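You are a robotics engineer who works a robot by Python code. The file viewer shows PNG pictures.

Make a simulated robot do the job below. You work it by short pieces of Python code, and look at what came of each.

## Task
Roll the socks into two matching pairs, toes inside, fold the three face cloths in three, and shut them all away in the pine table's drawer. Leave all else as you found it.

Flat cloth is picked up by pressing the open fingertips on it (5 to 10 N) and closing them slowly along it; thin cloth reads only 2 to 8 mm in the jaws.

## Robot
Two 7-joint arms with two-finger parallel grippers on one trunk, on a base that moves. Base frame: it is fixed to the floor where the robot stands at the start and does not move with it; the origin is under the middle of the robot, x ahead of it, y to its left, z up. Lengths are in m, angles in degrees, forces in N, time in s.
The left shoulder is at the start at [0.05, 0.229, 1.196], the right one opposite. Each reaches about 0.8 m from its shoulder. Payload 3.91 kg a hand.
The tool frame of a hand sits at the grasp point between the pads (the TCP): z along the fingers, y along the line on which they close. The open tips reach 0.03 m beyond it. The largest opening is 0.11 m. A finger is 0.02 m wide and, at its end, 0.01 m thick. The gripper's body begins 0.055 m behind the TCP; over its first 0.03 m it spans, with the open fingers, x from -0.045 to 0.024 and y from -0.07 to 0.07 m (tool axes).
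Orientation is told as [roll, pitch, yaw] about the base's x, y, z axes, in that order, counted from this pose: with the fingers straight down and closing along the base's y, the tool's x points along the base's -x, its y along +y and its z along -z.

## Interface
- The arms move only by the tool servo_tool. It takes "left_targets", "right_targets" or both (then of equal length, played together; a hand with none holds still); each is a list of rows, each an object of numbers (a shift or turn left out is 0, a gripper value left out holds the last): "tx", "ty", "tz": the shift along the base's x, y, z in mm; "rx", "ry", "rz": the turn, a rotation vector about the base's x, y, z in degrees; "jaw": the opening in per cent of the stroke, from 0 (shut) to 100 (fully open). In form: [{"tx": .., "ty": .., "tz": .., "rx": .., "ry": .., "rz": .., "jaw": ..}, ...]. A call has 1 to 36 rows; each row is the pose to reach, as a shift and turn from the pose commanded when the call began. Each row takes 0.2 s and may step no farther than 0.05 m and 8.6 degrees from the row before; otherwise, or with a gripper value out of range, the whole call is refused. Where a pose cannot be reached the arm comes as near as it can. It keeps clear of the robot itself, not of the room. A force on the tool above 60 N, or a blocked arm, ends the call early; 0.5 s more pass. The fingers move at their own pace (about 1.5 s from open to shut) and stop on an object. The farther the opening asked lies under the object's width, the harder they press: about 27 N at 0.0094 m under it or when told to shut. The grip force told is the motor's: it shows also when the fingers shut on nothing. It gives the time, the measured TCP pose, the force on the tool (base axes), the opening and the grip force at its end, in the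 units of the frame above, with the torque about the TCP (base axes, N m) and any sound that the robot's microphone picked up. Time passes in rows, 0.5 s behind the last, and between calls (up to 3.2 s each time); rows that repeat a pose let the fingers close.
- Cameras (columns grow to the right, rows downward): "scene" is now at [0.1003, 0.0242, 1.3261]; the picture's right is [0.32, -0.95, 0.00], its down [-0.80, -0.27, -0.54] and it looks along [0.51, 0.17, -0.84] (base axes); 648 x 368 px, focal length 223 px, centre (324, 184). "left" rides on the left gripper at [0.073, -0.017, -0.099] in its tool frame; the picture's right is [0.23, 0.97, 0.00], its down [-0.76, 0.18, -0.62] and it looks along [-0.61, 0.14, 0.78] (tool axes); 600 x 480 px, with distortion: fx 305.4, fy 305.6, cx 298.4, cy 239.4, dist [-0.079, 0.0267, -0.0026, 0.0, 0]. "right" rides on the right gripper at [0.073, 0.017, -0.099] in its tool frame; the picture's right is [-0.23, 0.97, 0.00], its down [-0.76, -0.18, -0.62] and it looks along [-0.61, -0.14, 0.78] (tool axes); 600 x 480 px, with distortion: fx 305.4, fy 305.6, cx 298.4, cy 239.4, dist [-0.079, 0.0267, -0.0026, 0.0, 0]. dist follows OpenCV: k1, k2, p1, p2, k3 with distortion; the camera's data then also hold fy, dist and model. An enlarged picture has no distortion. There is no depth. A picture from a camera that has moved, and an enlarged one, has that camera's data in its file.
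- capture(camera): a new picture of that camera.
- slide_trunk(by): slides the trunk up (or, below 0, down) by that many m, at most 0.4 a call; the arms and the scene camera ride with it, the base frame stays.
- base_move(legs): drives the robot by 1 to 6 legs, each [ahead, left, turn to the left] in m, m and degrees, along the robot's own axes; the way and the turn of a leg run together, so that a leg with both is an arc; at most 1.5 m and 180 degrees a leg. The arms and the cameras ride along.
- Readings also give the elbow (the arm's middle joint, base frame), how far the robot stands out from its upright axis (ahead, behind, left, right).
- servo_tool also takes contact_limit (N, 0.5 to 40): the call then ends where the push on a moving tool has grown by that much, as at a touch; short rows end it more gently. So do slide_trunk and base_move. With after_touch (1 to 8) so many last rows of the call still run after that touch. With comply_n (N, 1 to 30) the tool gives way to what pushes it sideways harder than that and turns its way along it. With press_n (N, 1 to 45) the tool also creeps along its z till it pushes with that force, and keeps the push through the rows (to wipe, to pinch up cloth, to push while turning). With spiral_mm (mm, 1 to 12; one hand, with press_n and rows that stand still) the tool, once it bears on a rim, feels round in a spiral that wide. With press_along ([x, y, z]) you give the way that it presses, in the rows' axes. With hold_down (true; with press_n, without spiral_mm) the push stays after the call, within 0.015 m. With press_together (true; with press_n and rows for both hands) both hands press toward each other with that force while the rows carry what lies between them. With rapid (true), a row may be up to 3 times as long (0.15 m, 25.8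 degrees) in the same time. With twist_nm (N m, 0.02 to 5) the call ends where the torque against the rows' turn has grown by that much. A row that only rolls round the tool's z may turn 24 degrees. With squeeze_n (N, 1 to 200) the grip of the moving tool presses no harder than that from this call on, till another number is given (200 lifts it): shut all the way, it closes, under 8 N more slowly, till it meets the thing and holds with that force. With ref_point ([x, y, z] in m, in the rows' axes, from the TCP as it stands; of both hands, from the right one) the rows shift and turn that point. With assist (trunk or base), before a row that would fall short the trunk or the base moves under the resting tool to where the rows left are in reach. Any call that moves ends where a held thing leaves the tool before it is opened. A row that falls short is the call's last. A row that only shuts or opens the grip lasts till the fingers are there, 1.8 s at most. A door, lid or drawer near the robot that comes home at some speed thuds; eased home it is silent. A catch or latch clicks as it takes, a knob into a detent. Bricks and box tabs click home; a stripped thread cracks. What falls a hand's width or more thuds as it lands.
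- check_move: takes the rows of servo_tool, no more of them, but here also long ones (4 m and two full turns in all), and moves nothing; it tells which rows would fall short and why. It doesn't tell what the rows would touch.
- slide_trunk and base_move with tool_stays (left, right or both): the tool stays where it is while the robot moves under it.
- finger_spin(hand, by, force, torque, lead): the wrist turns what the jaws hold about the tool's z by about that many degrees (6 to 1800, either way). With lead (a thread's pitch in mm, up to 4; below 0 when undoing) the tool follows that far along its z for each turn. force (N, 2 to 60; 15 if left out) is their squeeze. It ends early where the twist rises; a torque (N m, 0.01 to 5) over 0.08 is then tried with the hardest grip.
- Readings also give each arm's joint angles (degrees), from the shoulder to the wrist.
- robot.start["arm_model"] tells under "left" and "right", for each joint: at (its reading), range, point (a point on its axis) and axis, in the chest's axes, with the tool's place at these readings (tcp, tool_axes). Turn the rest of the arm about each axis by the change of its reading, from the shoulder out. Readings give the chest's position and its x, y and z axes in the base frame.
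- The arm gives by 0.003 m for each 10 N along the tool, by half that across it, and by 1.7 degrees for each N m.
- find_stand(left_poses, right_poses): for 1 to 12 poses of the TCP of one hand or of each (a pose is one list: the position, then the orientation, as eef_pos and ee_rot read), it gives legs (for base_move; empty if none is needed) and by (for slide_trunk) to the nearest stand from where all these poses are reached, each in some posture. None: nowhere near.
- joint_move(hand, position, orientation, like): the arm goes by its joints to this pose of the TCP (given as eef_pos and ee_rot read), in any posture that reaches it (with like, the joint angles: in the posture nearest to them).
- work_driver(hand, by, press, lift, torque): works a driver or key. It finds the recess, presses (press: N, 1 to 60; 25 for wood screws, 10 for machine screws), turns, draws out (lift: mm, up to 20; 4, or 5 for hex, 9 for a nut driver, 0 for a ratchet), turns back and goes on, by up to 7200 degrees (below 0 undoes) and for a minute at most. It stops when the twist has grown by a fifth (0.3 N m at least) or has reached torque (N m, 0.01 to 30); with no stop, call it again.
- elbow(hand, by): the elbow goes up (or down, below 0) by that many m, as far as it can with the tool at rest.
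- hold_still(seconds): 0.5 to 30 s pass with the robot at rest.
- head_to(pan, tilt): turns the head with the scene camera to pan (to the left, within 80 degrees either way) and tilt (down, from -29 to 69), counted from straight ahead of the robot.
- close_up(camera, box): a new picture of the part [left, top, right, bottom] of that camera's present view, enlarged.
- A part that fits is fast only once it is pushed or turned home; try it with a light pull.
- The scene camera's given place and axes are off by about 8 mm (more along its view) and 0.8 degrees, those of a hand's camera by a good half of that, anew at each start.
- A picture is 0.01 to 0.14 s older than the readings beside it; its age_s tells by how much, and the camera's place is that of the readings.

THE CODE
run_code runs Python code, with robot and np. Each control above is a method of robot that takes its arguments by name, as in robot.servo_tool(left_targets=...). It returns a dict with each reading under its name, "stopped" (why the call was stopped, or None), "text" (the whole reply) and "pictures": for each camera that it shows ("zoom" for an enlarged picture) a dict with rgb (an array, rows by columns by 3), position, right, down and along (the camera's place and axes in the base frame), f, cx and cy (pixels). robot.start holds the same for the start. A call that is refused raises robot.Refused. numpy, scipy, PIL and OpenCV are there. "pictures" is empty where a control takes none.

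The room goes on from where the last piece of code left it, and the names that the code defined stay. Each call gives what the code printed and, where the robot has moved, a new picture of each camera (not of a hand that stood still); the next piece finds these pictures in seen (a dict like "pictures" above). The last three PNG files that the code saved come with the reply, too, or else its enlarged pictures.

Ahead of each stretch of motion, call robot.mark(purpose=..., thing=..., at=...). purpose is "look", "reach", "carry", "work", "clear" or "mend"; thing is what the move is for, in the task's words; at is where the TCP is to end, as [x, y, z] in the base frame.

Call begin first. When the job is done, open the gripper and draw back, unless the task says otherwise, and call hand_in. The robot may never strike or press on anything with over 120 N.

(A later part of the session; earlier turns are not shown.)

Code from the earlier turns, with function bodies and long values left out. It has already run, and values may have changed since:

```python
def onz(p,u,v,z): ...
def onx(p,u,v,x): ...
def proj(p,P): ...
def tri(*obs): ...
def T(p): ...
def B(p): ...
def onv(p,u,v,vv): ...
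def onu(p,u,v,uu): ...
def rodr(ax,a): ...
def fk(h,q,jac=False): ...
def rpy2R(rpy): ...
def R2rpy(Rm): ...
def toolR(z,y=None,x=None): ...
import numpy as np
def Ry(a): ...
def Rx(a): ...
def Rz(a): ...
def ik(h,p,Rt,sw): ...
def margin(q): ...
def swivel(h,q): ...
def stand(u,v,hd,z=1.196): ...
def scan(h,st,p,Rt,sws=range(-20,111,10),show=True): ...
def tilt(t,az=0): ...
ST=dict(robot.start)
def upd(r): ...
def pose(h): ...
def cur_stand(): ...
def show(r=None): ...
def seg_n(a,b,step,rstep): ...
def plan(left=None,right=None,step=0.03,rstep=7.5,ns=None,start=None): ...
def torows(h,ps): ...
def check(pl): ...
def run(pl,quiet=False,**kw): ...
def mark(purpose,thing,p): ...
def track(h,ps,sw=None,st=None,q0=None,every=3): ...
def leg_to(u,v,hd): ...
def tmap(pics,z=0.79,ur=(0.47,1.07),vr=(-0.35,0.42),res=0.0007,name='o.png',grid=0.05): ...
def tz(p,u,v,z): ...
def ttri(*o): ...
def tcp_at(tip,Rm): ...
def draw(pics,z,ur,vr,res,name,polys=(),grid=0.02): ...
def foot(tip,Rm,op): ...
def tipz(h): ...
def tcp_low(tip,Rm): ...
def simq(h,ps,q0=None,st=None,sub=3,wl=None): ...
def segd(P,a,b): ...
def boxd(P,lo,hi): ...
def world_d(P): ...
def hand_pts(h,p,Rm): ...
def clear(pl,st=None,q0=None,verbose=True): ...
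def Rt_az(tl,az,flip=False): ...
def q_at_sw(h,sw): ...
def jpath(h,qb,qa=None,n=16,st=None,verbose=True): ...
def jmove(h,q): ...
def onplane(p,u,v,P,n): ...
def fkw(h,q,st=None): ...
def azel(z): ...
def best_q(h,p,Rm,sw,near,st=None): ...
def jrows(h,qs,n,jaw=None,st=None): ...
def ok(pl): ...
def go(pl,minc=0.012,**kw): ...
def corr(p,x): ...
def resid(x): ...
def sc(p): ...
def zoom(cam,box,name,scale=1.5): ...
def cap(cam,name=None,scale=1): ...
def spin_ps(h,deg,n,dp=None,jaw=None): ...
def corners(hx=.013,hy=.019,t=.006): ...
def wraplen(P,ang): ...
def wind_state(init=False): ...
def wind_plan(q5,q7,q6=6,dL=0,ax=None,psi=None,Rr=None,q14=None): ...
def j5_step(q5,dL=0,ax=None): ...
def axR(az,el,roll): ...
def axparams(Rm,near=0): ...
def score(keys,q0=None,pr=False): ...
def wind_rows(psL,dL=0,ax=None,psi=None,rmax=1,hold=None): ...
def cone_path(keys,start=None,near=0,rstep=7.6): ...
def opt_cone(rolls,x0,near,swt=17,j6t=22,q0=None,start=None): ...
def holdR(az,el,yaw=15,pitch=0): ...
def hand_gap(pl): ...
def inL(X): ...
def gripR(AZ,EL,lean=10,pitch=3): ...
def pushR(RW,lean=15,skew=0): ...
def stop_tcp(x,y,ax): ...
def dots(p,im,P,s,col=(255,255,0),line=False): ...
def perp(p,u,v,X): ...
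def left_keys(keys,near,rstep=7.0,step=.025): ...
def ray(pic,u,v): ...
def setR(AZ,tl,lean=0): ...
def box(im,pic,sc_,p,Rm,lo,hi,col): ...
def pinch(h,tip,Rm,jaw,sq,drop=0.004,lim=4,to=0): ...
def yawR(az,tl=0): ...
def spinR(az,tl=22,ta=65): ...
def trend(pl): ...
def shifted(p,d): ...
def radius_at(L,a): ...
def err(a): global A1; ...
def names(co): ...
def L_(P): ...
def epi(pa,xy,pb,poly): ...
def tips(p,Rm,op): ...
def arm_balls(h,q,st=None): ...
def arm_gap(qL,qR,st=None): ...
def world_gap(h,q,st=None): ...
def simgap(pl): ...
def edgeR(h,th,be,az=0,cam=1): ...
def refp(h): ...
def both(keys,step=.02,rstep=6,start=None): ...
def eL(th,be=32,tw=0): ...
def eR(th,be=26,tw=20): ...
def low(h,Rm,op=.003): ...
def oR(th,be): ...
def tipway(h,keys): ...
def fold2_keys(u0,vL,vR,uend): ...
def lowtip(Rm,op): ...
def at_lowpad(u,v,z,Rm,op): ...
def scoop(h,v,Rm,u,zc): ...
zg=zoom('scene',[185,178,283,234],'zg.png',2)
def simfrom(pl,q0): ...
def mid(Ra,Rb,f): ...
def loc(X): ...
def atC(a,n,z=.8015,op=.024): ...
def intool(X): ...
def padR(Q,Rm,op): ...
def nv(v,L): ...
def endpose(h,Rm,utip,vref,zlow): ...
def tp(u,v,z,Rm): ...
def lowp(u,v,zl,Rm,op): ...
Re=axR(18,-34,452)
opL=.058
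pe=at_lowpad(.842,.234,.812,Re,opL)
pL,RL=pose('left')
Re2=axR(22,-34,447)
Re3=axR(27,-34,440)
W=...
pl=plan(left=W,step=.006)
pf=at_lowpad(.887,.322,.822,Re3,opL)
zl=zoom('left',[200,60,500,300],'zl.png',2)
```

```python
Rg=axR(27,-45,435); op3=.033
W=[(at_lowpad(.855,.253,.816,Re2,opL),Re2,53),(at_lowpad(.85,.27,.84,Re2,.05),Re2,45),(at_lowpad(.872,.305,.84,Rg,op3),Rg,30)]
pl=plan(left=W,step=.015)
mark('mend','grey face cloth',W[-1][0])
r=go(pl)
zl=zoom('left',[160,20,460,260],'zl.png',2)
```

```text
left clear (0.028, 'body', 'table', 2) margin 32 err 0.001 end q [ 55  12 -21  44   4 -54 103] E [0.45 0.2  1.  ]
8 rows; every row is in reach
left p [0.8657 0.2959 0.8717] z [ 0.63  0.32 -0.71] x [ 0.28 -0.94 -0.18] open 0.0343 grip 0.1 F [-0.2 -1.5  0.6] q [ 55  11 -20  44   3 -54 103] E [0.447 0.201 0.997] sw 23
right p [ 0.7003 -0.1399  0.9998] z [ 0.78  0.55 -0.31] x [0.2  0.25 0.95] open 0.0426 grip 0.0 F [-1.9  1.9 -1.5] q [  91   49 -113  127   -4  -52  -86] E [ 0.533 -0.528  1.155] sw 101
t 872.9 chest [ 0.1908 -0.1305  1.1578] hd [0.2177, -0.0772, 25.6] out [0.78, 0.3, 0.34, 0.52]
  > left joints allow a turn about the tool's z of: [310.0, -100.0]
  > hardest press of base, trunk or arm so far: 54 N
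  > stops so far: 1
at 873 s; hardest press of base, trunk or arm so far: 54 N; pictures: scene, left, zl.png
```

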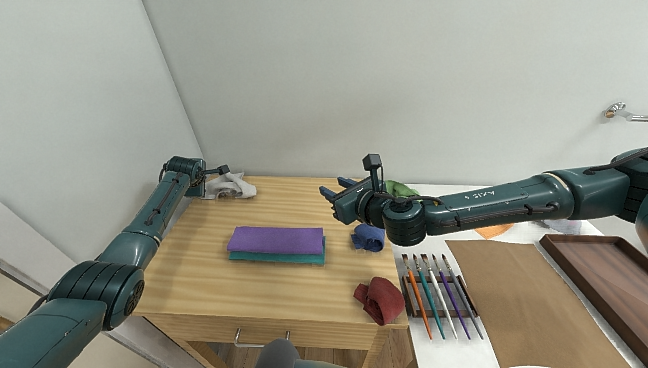

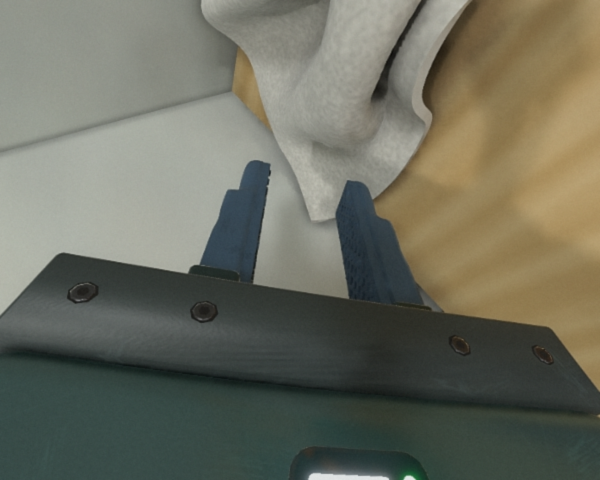

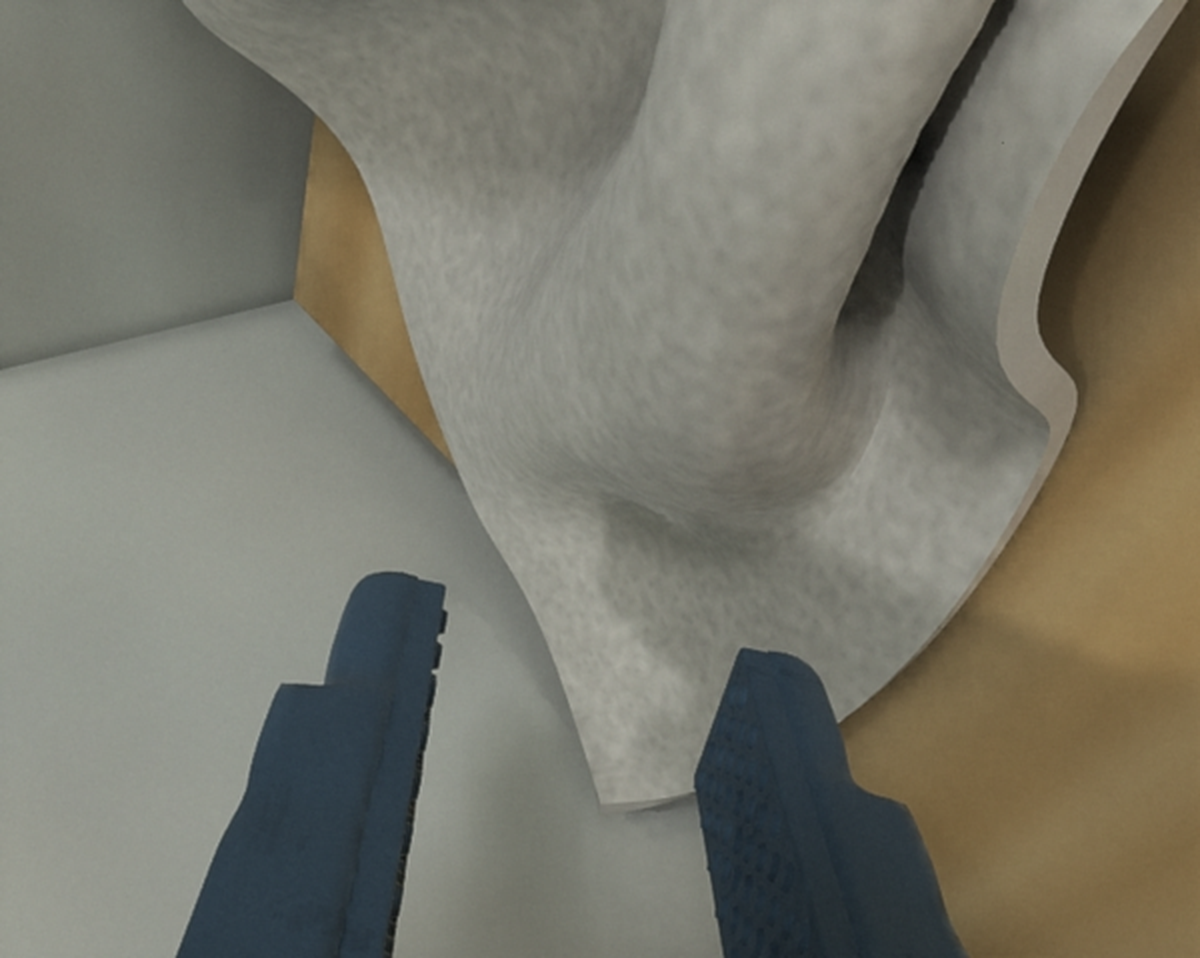

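```python
def lc(p):
    q=dict(p); _,Rm=pose('left'); q['position']=np.array(p['position'])-B(Rm[:,1]*.005); return q
zc=lc(zl)
print('edge',[tz(zc,x/2,y/2,.802).round(3) for x,y in [(1075,400),(1020,530),(930,645),(840,722)]])
print('roll foot',[tz(zc,x/2,y/2,.808).round(3) for x,y in [(880,410),(820,500),(720,530),(600,505)]])
print('G1',tz(zc,600/2,803/2,.812).round(3),tz(zc,600/2,803/2,.82).round(3),'table',tz(zc,452/2,462/2,.801).round(3),tz(zc,295/2,298/2,.801).round(3))
pL,RL=pose('left'); print('lowtip',pL+lowtip(RL,op3))
Rv=eL(8,6)
for uu,vv in ((.74,.26),(.72,.25),(.70,.24)):
    print(uu); scan('left',cur_stand(),tcp_at((uu,vv,.803),eL(4,6)),eL(4,6),sws=(10,20))
```

```text
edge [array([0.87 , 0.261, 0.802]), array([0.866, 0.277, 0.802]), array([0.865, 0.299, 0.802]), array([0.868, 0.32 , 0.802])]
roll foot [array([0.888, 0.275, 0.808]), array([0.888, 0.29 , 0.808]), array([0.899, 0.305, 0.808]), array([0.92 , 0.318, 0.808])]
G1 [0.892 0.366 0.812] [0.889 0.356 0.82 ] table [0.958 0.343 0.801] [1.008 0.343 0.801]
lowtip [0.868  0.2939 0.8306]
0.74
   10 [ 51  11  -4  49  17 -98  76] m17 E [0.44 0.2  0.98]
   10 [  51   11   -4   49 -163   98 -104] m1 E [0.44 0.2  0.98]
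   20 [ 52  15 -13  49  26 -97  80] m18 E [0.43 0.22 0.99]
   20 [  52   15  -13   49 -154   97 -100] m10 E [0.43 0.22 0.99]
0.72
   10 [  46   11   -3   59   17 -103   78] m12 E [0.42 0.2  0.96]
   10 [  46   11   -3   59 -163  103 -102] m1 E [0.42 0.2  0.96]
   20 [  47   16  -12   59   27 -101   83] m14 E [0.41 0.22 0.97]
   20 [  47   16  -12   59 -153  101  -97] m11 E [0.41 0.22 0.97]
0.7
   10 [  41   11   -2   68   17 -106   80] m9 E [0.4  0.2  0.94]
   10 [  41   11   -2   68 -163  106 -100] m1 E [0.4  0.2  0.94]
   20 [  42   16  -11   68   27 -104   85] m11 E [0.4  0.22 0.95]
   20 [  42   16  -11   68 -153  104  -95] m11 E [0.4  0.22 0.95]
at 873 s; hardest press of base, trunk or arm so far: 54 N; pictures: none, as the robot has not moved
```

```python
def atlow(u,v,z,Rm,op,side=1):
    "TCP with the near finger's outer tip edge centre at (u,v) and the lowest point at z"
    y=Rm[:,1]*np.sign(-Rm[0,1]); p=np.array([u,v,0.])-(y*(op/2+.007)+.03*Rm[:,2]); p[2]=z-lowtip(Rm,op)[2]; return p
Rg=axR(27,-46,437)
p0=atlow(.883,.318,.8025,Rg,op3)
r=go(plan(left=[(p0+[0,0,.012],Rg,30),(p0,Rg,30)],step=.01),quiet=True)
print(tipz('left'),ST['left_wrist_force'])
Rv=eL(12,6); rows=[]
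for f in np.linspace(0,1,17)[1:]:
    g=max(0,(f-.15)/.85); Rm=mid(Rg,Rv,g); rows.append((atlow(.883+(.735-.883)*f,.318+(.245-.318)*(1-(1-f)**1.6),.8025,Rm,op3),Rm,30))
pl={'left':[(p0,Rg,30)]*2+rows}
w,o=clear(pl)
if w>.01:
    r=run(pl,press_n=3.5,press_along=[0,0,-1]); print(tipz('left'))
```

```text
left clear (0.02, 'body', 'wall', 2) margin 15 err 0.000 end q [ 65   7 -20  17   4 -39 102] E [0.48 0.19 1.04]
5 rows; every row is in reach
0.802677981525949 [-0.3, -1.5, 0.8]
  left clear (0.02, 'body', 'wall', 0) margin 15 err 0.000 end q [ 48  16 -14  57  28 -92  83] E [0.42 0.22 0.97]
left p [0.7508 0.2478 0.8356] z [ 0.21 -0.11 -0.97] x [-0.02 -0.99  0.1 ] open 0.0334 grip 0.0 F [ 0.5 -0.5  2. ] q [ 48  15 -12  58  27 -92  82] E [0.418 0.22  0.97 ] sw 20
right p [ 0.7001 -0.14    1.    ] z [ 0.78  0.55 -0.31] x [0.2  0.25 0.95] open 0.0426 grip 0.0 F [-1.8  1.8 -1.4] q [  91   49 -113  127   -4  -52  -86] E [ 0.533 -0.528  1.155] sw 101
t 878.7 chest [ 0.1906 -0.1305  1.1578] hd [0.2177, -0.0772, 25.6] out [0.67, 0.3, 0.37, 0.52]
  > left joints allow a turn about the tool's z of: [270.0, -120.0]
  > hardest press of base, trunk or arm so far: 54 N
  > stops so far: 1
0.799758193664756
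at 879 s; hardest press of base, trunk or arm so far: 54 N; pictures: scene, left
```

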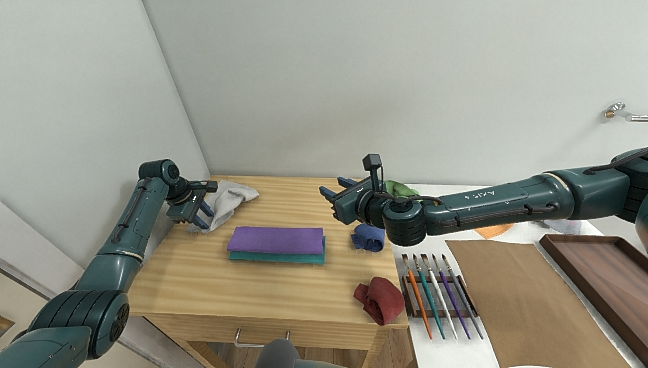

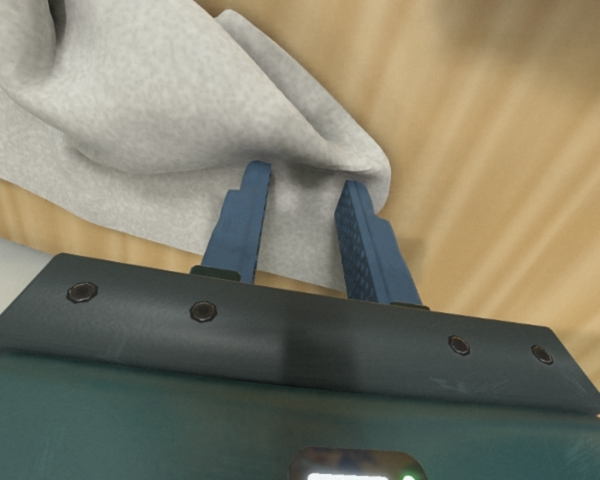

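```python
zl=zoom('left',[150,60,470,316],'zl.png',2)
zs=zoom('scene',[160,172,280,240],'zs.png',2)
zr=zoom('right',[40,70,250,238],'zr.png',2)
```

```text
at 879 s; hardest press of base, trunk or arm so far: 54 N; pictures: zl.png, zs.png, zr.png
```

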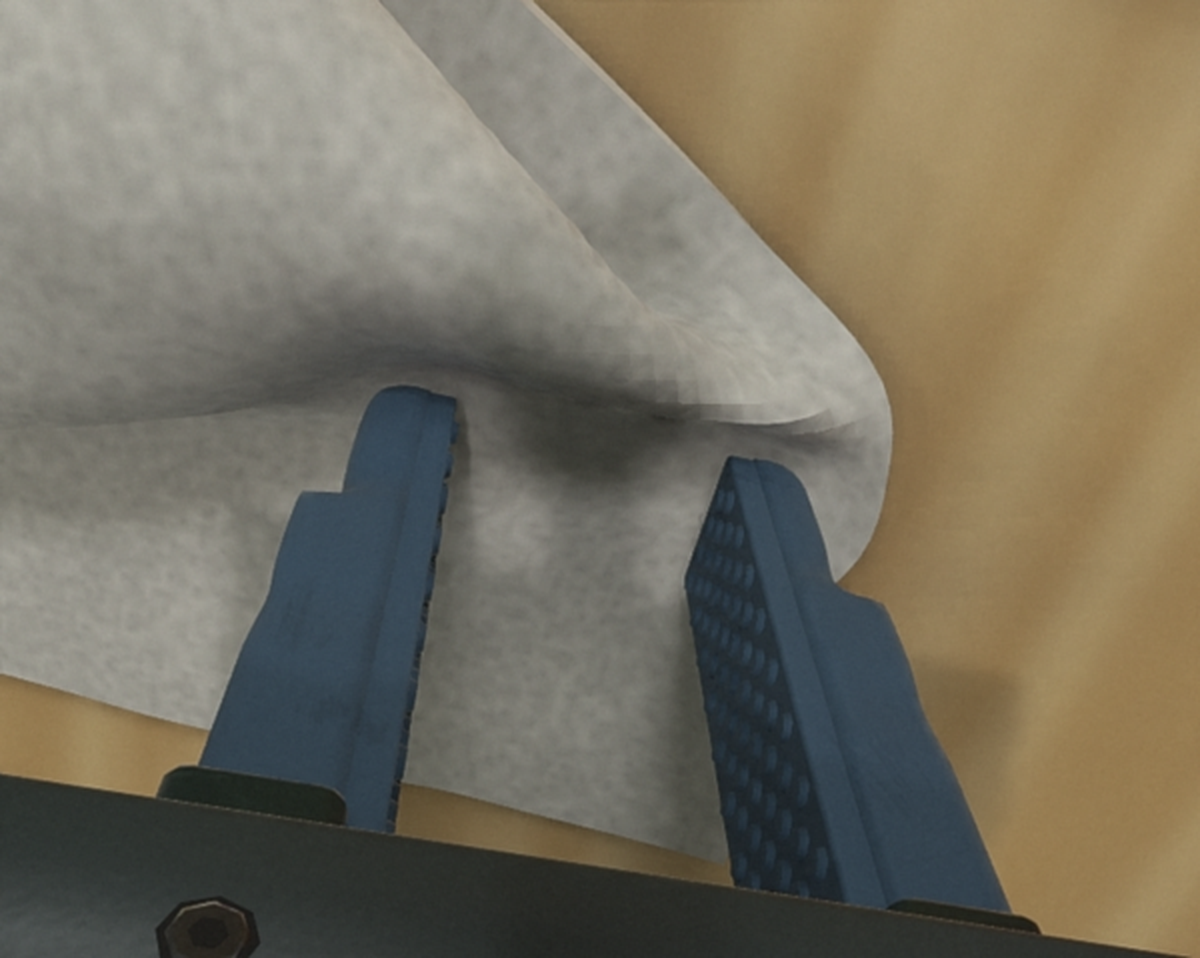

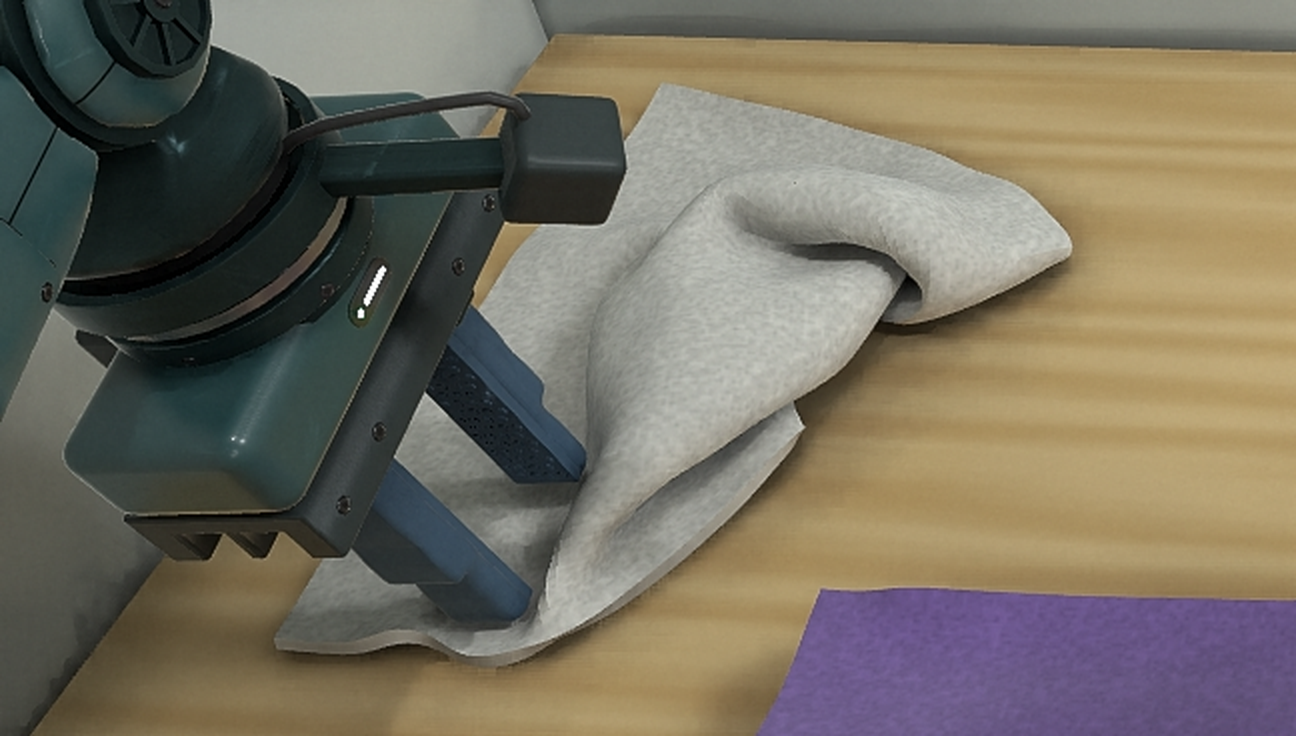

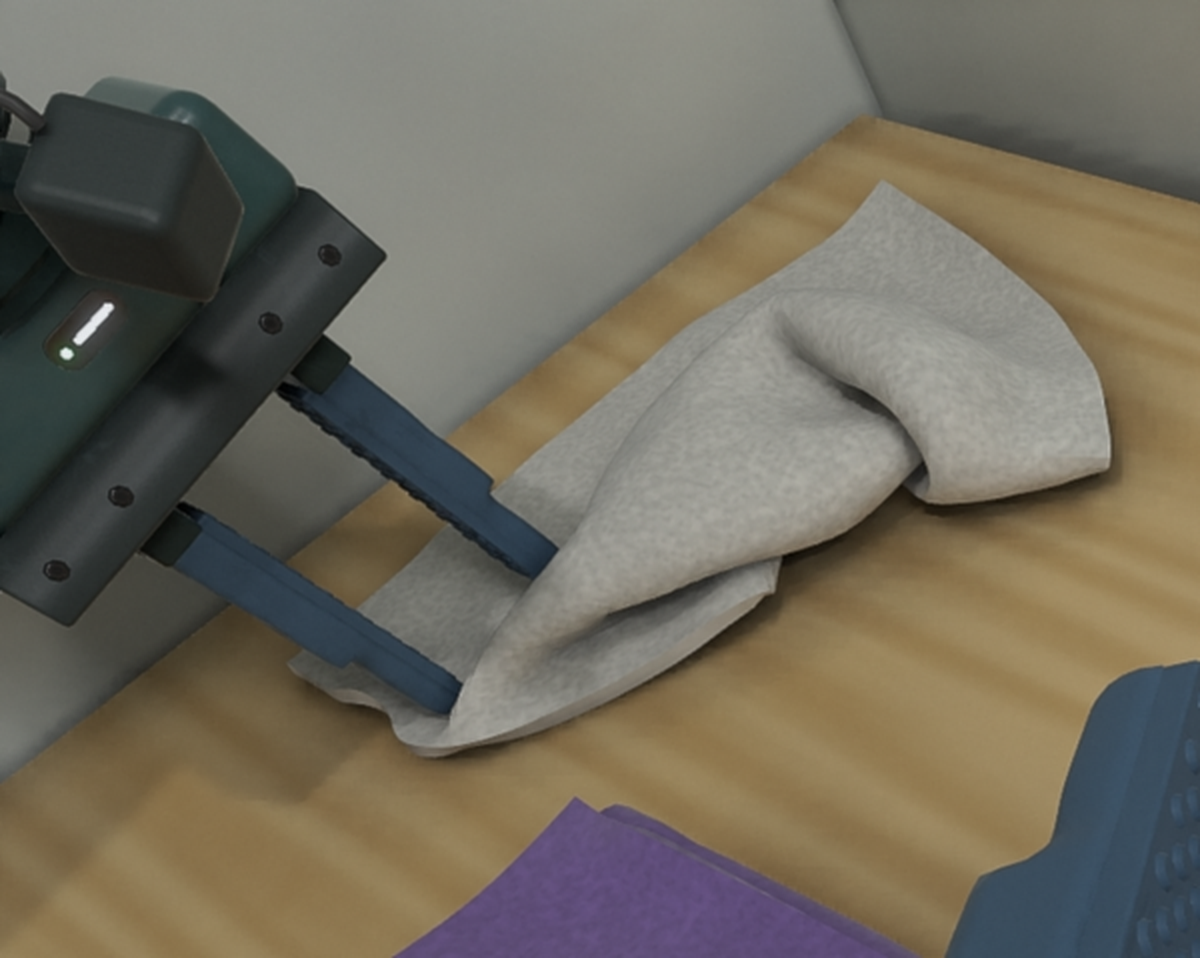

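```python
for nm,xy,z in (('G1',(275,650),.801),('e1',(350,654),.801),('arch',(410,643),.806),('e2',(490,666),.801),('side',(320,560),.804),('G2',(662,84),.805),('hairpin',(803,428),.81)):
    print(nm,tz(zs,xy[0]/2,xy[1]/2,z).round(3))
zc=lc(zl)
print('L side edge',[tz(zc,x/2,y/2,.804).round(3) for x,y in [(0,675),(410,785),(730,862)]],'front',[tz(zc,x/2,y/2,.804).round(3) for x,y in [(840,580),(890,430)]],'roll',[tz(zc,x/2,y/2,.808).round(3) for x,y in [(830,420),(600,390),(400,350)]])
pL,RL=pose('left'); print('near finger', (pL+RL@np.array([0,.0167+.007,.03])).round(3), 'scene', tz(zs,480/2,628/2,.803).round(3))
```

```text
G1 [0.713 0.305 0.801]
e1 [0.712 0.284 0.801]
arch [0.713 0.266 0.806]
e2 [0.71  0.244 0.801]
side [0.743 0.307 0.804]
G2 [0.965 0.299 0.805]
hairpin [0.794 0.185 0.81 ]
L side edge [array([0.845, 0.302, 0.804]), array([0.774, 0.299, 0.804]), array([0.721, 0.295, 0.804])] front [array([0.722, 0.243, 0.804]), array([0.723, 0.222, 0.804])] roll [array([0.731, 0.222, 0.808]), array([0.759, 0.226, 0.808]), array([0.785, 0.229, 0.808])]
near finger [0.734 0.245 0.801] scene [0.721 0.251 0.803]
at 879 s; hardest press of base, trunk or arm so far: 54 N; pictures: none, as the robot has not moved
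```

```python
Rv=eL(4,4)
a=lowp(.7335,.273,.8015,Rv,.031)
pl=plan(left=[(pL+[0,0,.014],RL,30),(a+[.002,-.002,.016],Rv,28),(a,Rv,28)],step=.012)
mark('reach','grey face cloth',a)
r=go(pl,minc=.01,quiet=True)
r=run(plan(left=[(a,Rv,28)],ns=[3]),press_n=4,press_along=[0,0,-1])
print(tipz('left'))
zl=zoom('left',[180,90,430,290],'zl.png',2)
```

```text
left clear (0.022, 'fore', 'wall', 6) margin 16 err 0.000 end q [ 51  17 -14  52  27 -97  81] E [0.43 0.23 0.99]
7 rows; every row is in reach
left p [0.7317 0.2752 0.8292] z [ 0.07 -0.07 -1.  ] x [-0.01 -1.    0.07] open 0.0325 grip 0.3 F [-0.2  0.2  1.2] q [ 51  17 -14  51  26 -97  80] E [0.426 0.229 0.985] sw 22
right p [ 0.7002 -0.1399  1.    ] z [ 0.78  0.55 -0.31] x [0.2  0.25 0.95] open 0.0426 grip 0.0 F [-2.   1.7 -1.5] q [  91   49 -113  127   -4  -52  -86] E [ 0.533 -0.528  1.155] sw 101
t 881.4 chest [ 0.1906 -0.1304  1.1579] hd [0.2177, -0.0772, 25.6] out [0.66, 0.3, 0.38, 0.52]
  > left joints allow a turn about the tool's z of: [260.0, -110.0]
  > hardest press of base, trunk or arm so far: 54 N
  > stops so far: 1
0.7968502637604066
at 881 s; hardest press of base, trunk or arm so far: 54 N; pictures: scene, left, zl.png
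```

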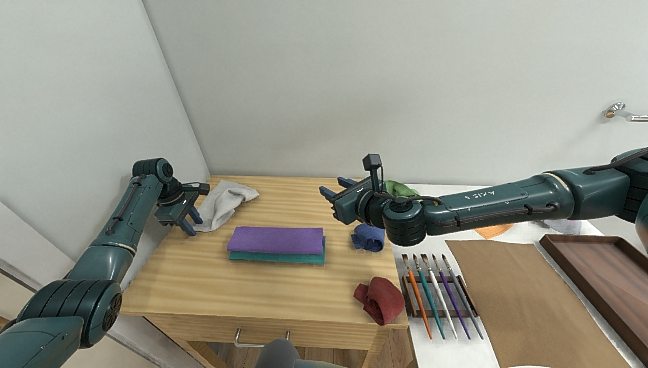

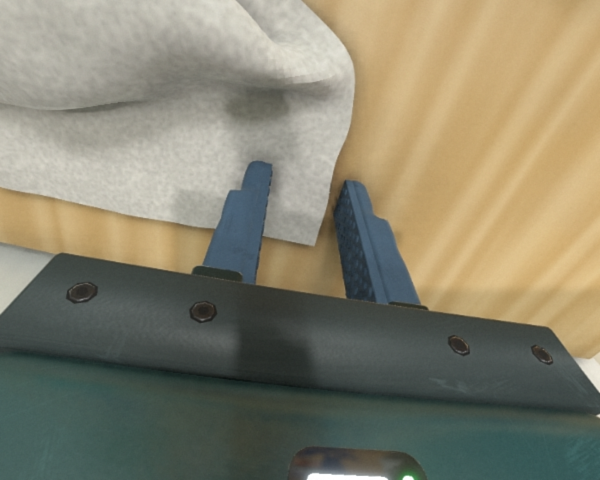

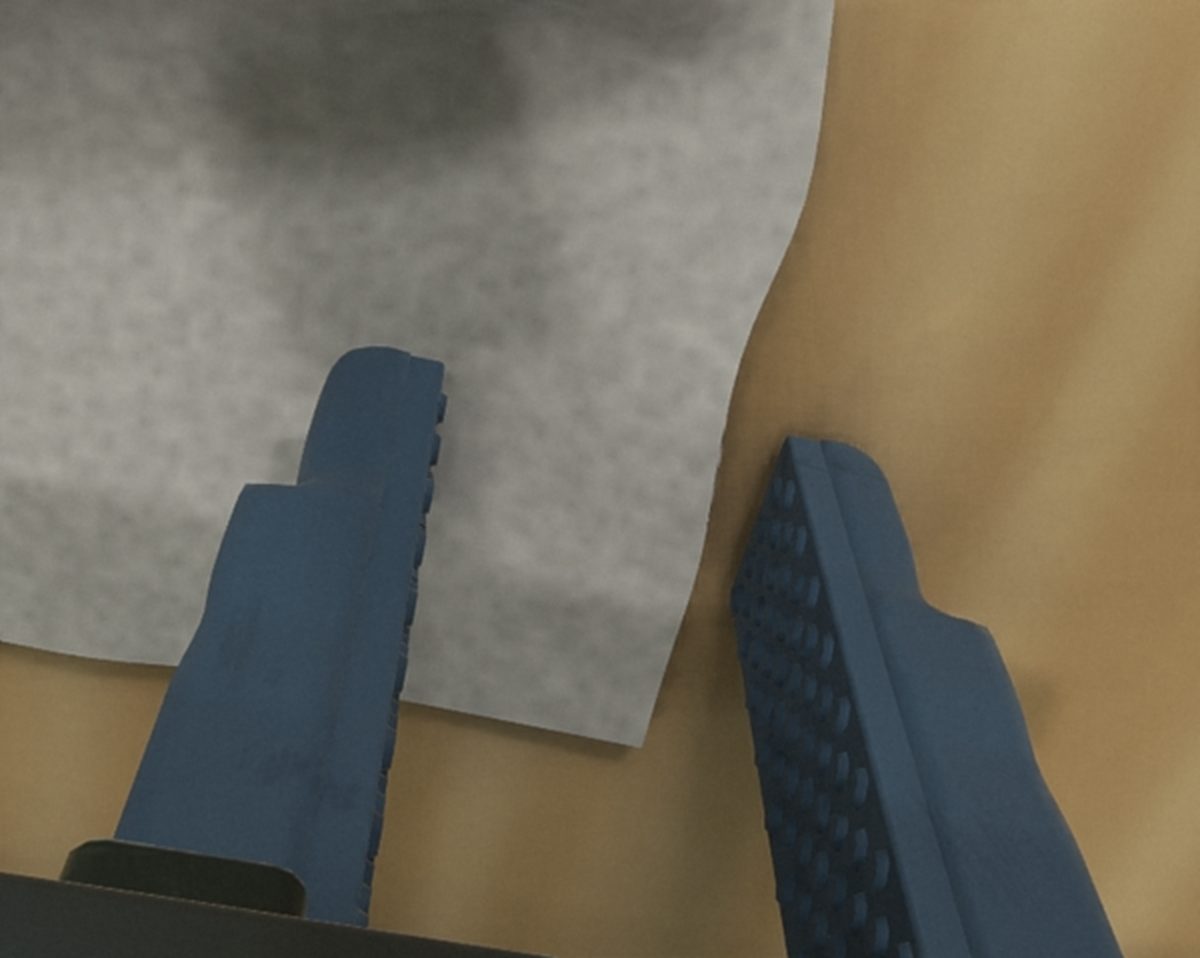

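```python
pL,RL=pose('left')
r=run(plan(left=[(pL+[.008,0,-.0005],RL,5),(None,None,0),(None,None,0)],ns=[6,1,2]),squeeze_n=15)
if ST['left_opening']>.002:
    c,Rc=cur_stand(); st3=(c+[0,0,.12],Rc)
    pL,RL=pose('left')
    Rh=axR(-35,-44,365); th_=np.array([.80,-.01,1.195])
    pl=plan(left=[((.775,.17,1.08),mid(RL,Rh,.45),0),(tcp_at(th_,Rh),Rh,0)],start={'left':(pL+[0,0,.12],RL)})
    w,o=clear(pl,st=st3); print([round(swivel('left',x[0])) for x in o['left']],[round(x[0][5]) for x in o['left']])
```

```text
left p [0.7393 0.2752 0.8297] z [ 0.07 -0.07 -0.99] x [-0.01 -1.    0.07] open 0.0046 grip 16.4 F [-0.7 -0.3  2.8] q [ 53  16 -14  48  26 -95  80] E [0.433 0.226 0.992] sw 21
right p [ 0.7  -0.14  1.  ] z [ 0.78  0.55 -0.31] x [0.2  0.25 0.95] open 0.0426 grip 0.0 F [-2.   1.7 -1.6] q [  91   49 -113  127   -4  -52  -86] E [ 0.533 -0.528  1.155] sw 101
t 883.8 chest [ 0.1905 -0.1306  1.1578] hd [0.2177, -0.0772, 25.6] out [0.67, 0.3, 0.37, 0.52]
  > left_mean force: [-0.9, -0.8, 3.0]
  > right_mean force: [-2.38, 1.18, -1.45]
  > left joints allow a turn about the tool's z of: [260.0, -100.0]
  > hardest press of base, trunk or arm so far: 54 N
  > stops so far: 1
  left clear (0.038, 'fore', 'wall', 0) margin 17 err 0.001 end q [ 63  10 -33  85  49 -86   4] E [0.47 0.2  1.16]
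[22, 23, 24, 25, 26, 27, 28, 28, 29, 30, 30, 31, 31, 32, 32, 33, 33, 34] [-96, -97, -98, -98, -97, -97, -96, -96, -95, -94, -93, -93, -92, -90, -89, -88, -87, -86]
at 884 s; hardest press of base, trunk or arm so far: 54 N; pictures: scene, left
```

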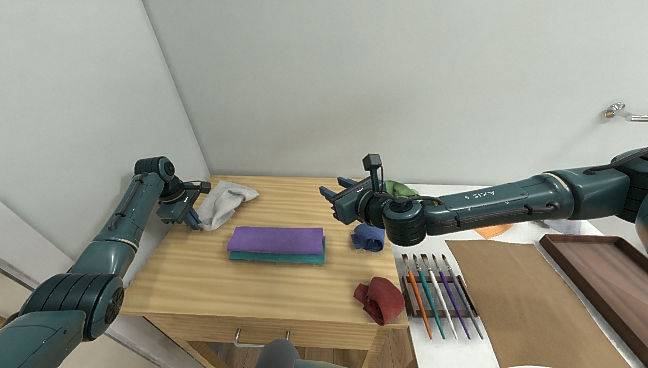

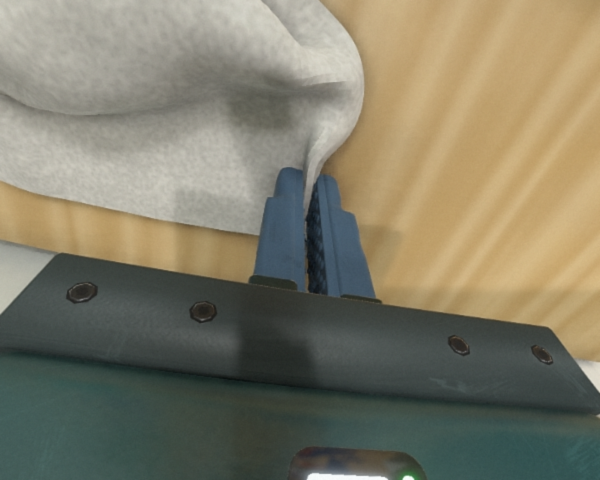

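```python
mark('work','grey face cloth',tcp_at(th_,Rh))
r=upd(robot.slide_trunk(by=.12)); print(r['stopped'],ST['left_opening'])
pL,RL=pose('left')
pl=plan(left=[((.785,.19,1.09),mid(RL,Rh,.45),0),(tcp_at(th_,Rh),Rh,0)],right=[((.68,-.14,1.10),axR(33,-13,183),40),((.66,-.13,1.075),axR(32,-8,180),40)])
simgap(pl)
r=go(pl,minc=.03)
```

```text
None 0.0046
  left clear (0.036, 'fore', 'wall', 0) margin 18 err 0.001 end q [ 63  10 -32  85  49 -86   4] E [0.47 0.2  1.16]
  right clear (0.237, 'body', 'table', 17) margin 15 err 0.000 end q [  74   44 -113  128  -30  -67  -73] E [ 0.54 -0.51  1.21]
  arm gap 0.182 at 17
  left clear (0.036, 'fore', 'wall', 0) margin 18 err 0.001 end q [ 63  10 -32  85  49 -86   4] E [0.47 0.2  1.16]
  right clear (0.237, 'body', 'table', 17) margin 15 err 0.000 end q [  74   44 -113  128  -30  -67  -73] E [ 0.54 -0.51  1.21]
18 rows; every row is in reach
left p [0.782  0.0027 1.2169] z [ 0.59 -0.41 -0.69] x [-0.62  0.32 -0.72] open 0.0045 grip 16.8 F [-0.4 -1.5 -1.5] q [ 63  10 -31  85  48 -87   4] E [0.471 0.193 1.154] sw 32
right p [ 0.6595 -0.1293  1.0761] z [ 0.84  0.53 -0.14] x [0.12 0.08 0.99] open 0.0426 grip 0.0 F [-2.1  1.7 -1.6] q [  74   45 -112  128  -30  -67  -74] E [ 0.535 -0.51   1.206] sw 95
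t 890.1 chest [ 0.191  -0.1303  1.2776] hd [0.2177, -0.0772, 25.6] out [0.63, 0.3, 0.34, 0.5]
  > left joints allow a turn about the tool's z of: [190.0, -180.0]
  > right joints allow a turn about the tool's z of: [350.0, -120.0]
  > hardest press of base, trunk or arm so far: 54 N
  > stops so far: 1
at 890 s; hardest press of base, trunk or arm so far: 54 N; pictures: scene, right, left
```

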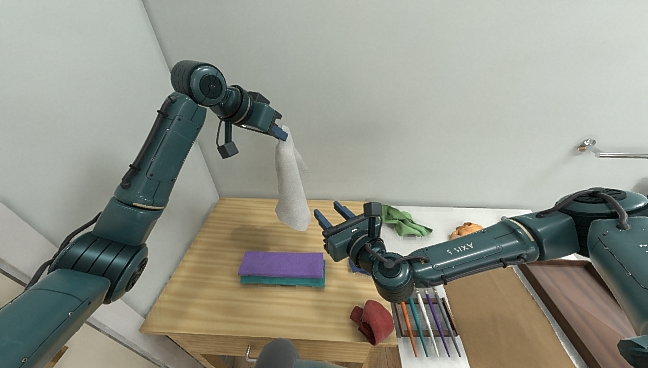

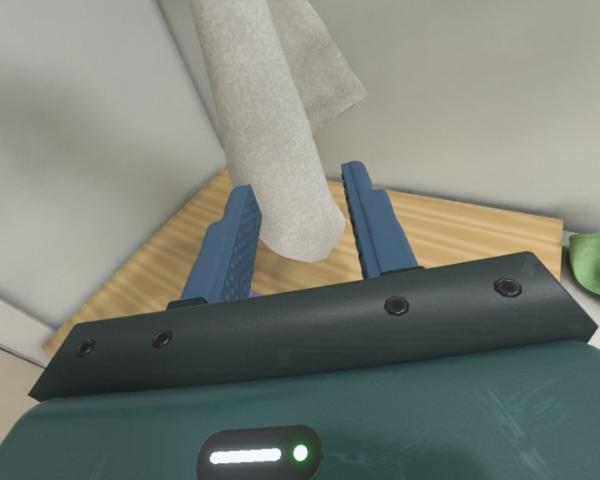

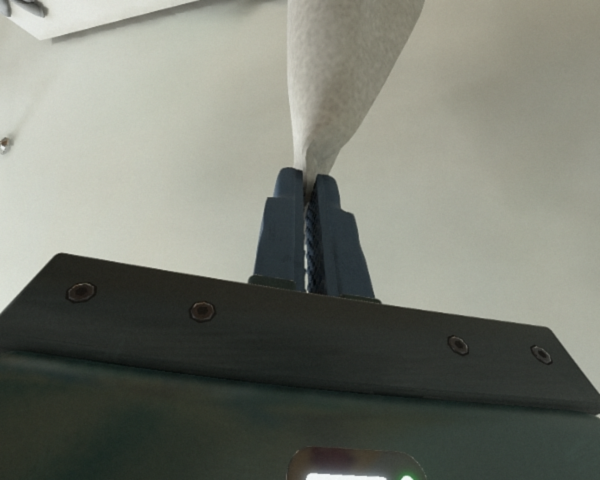

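```python
zs=zoom('scene',[195,120,395,234],'zs.png',2)
zr=zoom('right',[110,0,460,280],'zr.png',2)
zl=zoom('left',[215,0,475,208],'zl.png',2)
```

```text
at 894 s; hardest press of base, trunk or arm so far: 54 N; pictures: zs.png, zr.png, zl.png
```

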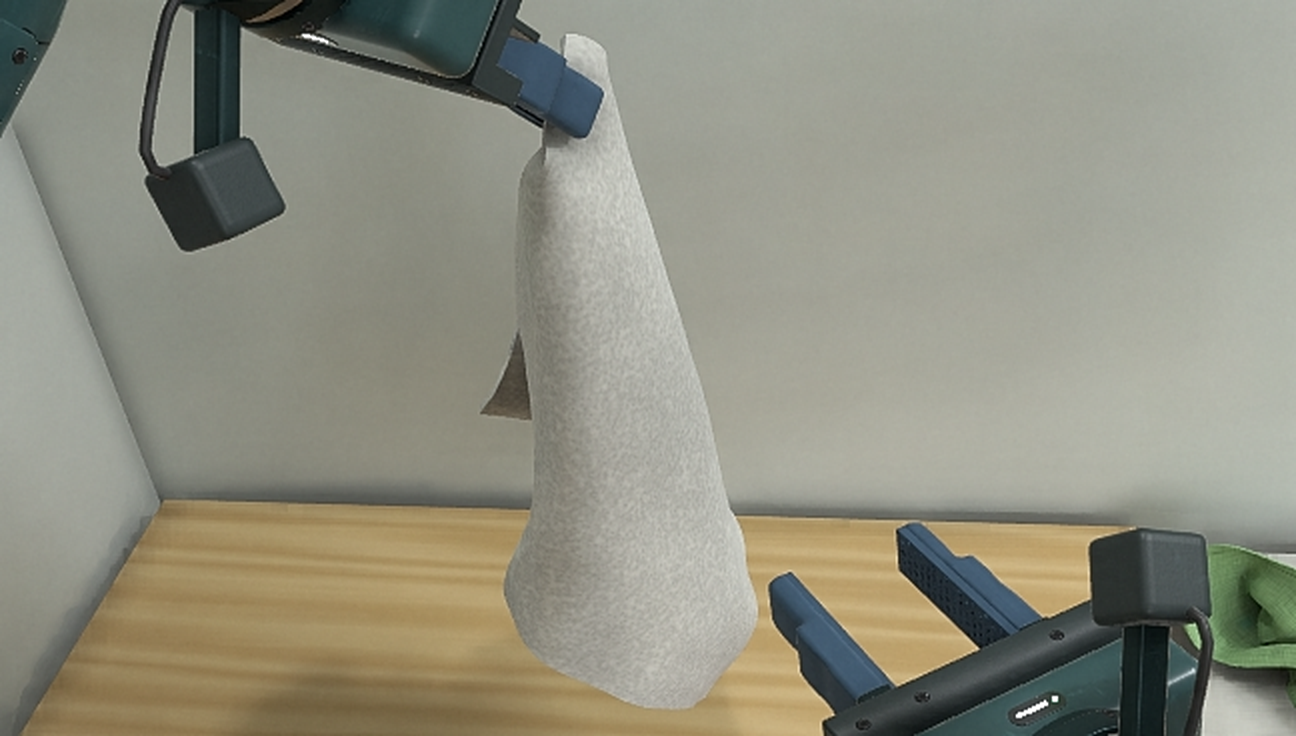

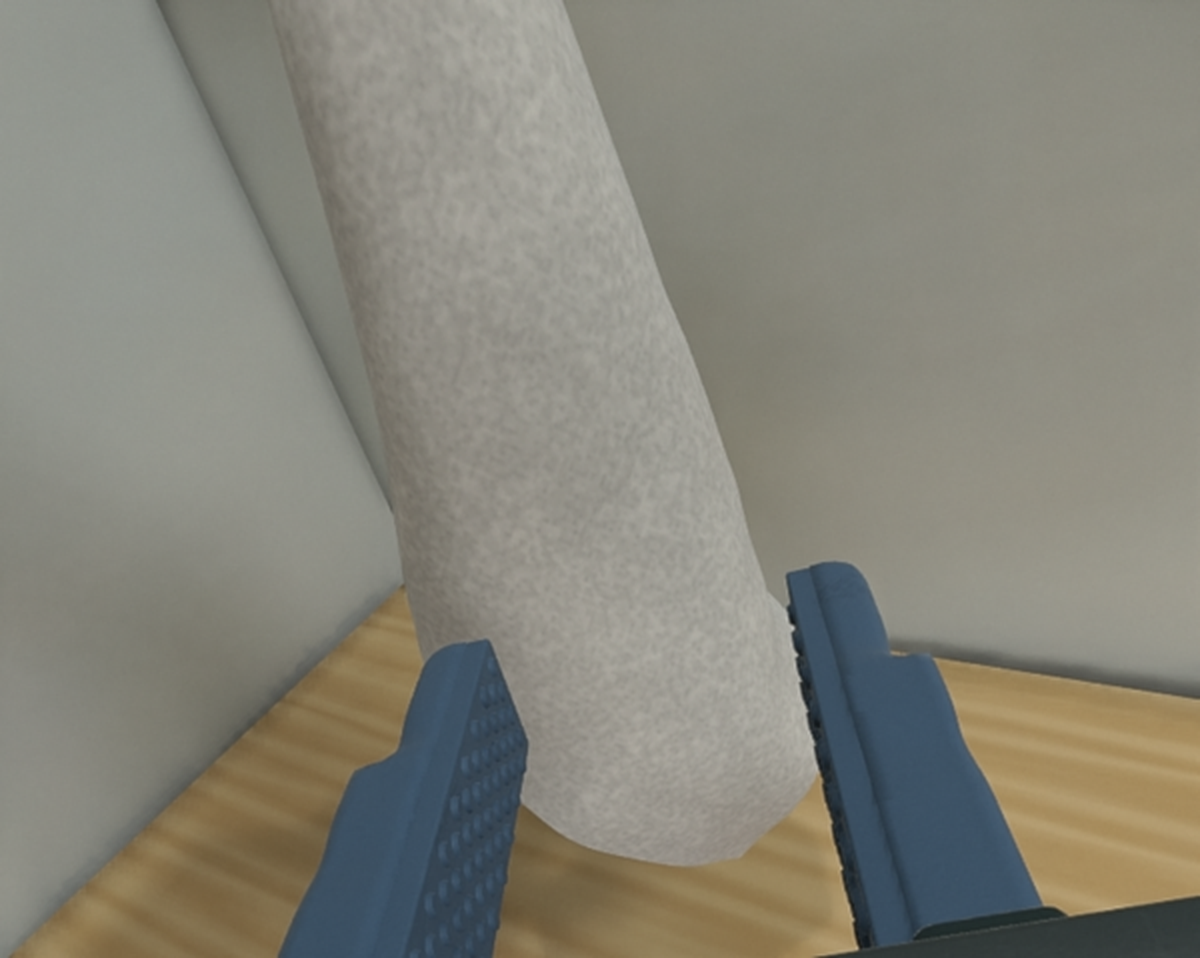

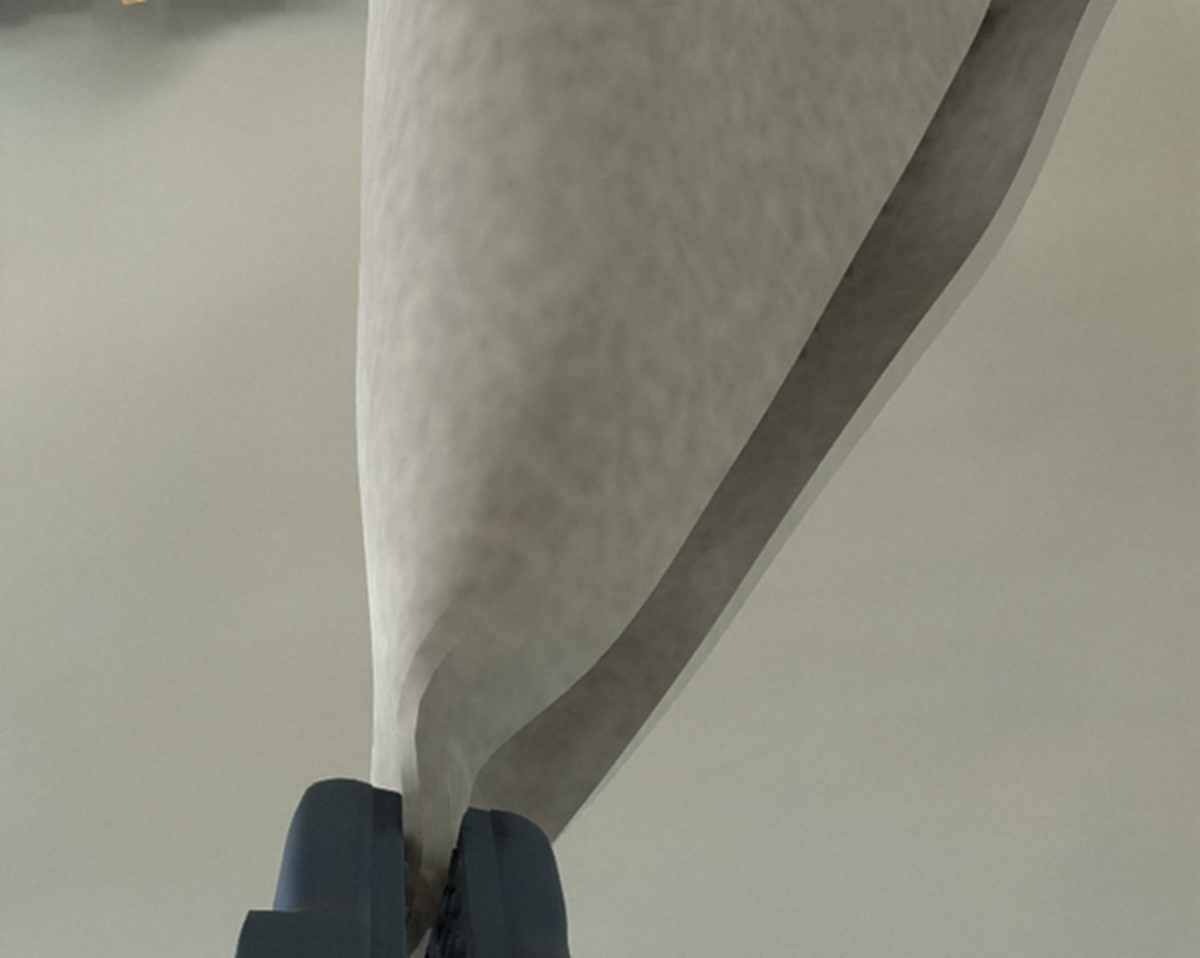

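```python
Rh=axR(0,-42,462); th_=np.array([.815,-.02,1.19])
pl={'left':left_keys([(tcp_at(th_,Rh),0,-42,462)],365,rstep=6)}
simgap(pl); w,o=clear(pl,verbose=False); print(swivel('left',o['left'][-1][0]))
r=go(pl,minc=.03)
```

```text
left clear (0.114, 'upper', 'wall', 0) margin 7 err 0.000 end q [ 53 -16 -20  87  -6 -95 116] E [0.46 0.06 1.12]
  arm gap 0.108 at 20
6.493553812576661
  left clear (0.114, 'upper', 'wall', 0) margin 7 err 0.000 end q [ 53 -16 -20  87  -6 -95 116] E [0.46 0.06 1.12]
21 rows; every row is in reach
left p [ 0.7928 -0.0204  1.2105] z [ 0.74 -0.   -0.67] x [ 0.14 -0.98  0.16] open 0.0045 grip 16.7 F [-0.6 -1.6 -0.4] q [ 55 -12 -24  86  -1 -95 121] E [0.467 0.077 1.121] sw 13
right p [ 0.6597 -0.1295  1.0764] z [ 0.84  0.53 -0.14] x [0.12 0.08 0.99] open 0.0426 grip 0.0 F [-2.3  1.8 -1.5] q [  74   45 -112  128  -30  -67  -74] E [ 0.535 -0.51   1.206] sw 96
t 902.3 chest [ 0.191  -0.1303  1.2777] hd [0.2177, -0.0772, 25.6] out [0.64, 0.3, 0.3, 0.5]
  > left joints allow a turn about the tool's z of: [350.0, -40.0]
  > hardest press of base, trunk or arm so far: 54 N
  > stops so far: 1
at 902 s; hardest press of base, trunk or arm so far: 54 N; pictures: scene, left
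```

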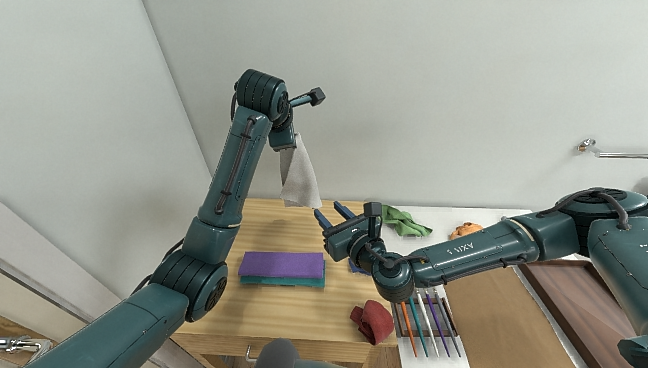

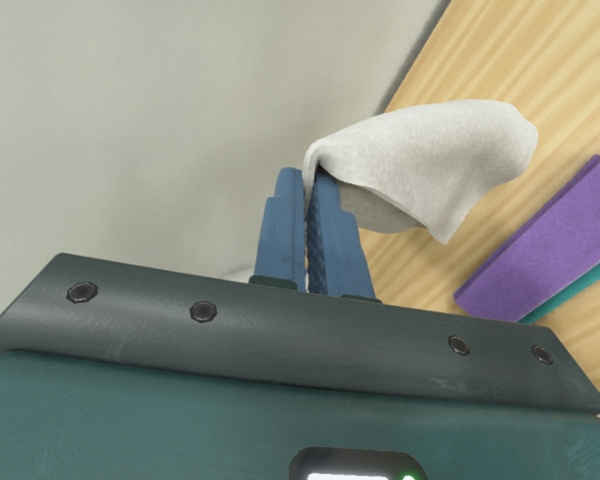

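```python
zs=zoom('scene',[195,130,395,244],'zs.png',2)
zr=zoom('right',[110,0,460,280],'zr.png',2)
zl=zoom('left',[270,60,570,300],'zl.png',2)
```

```text
at 904 s; hardest press of base, trunk or arm so far: 54 N; pictures: zs.png, zr.png, zl.png
```

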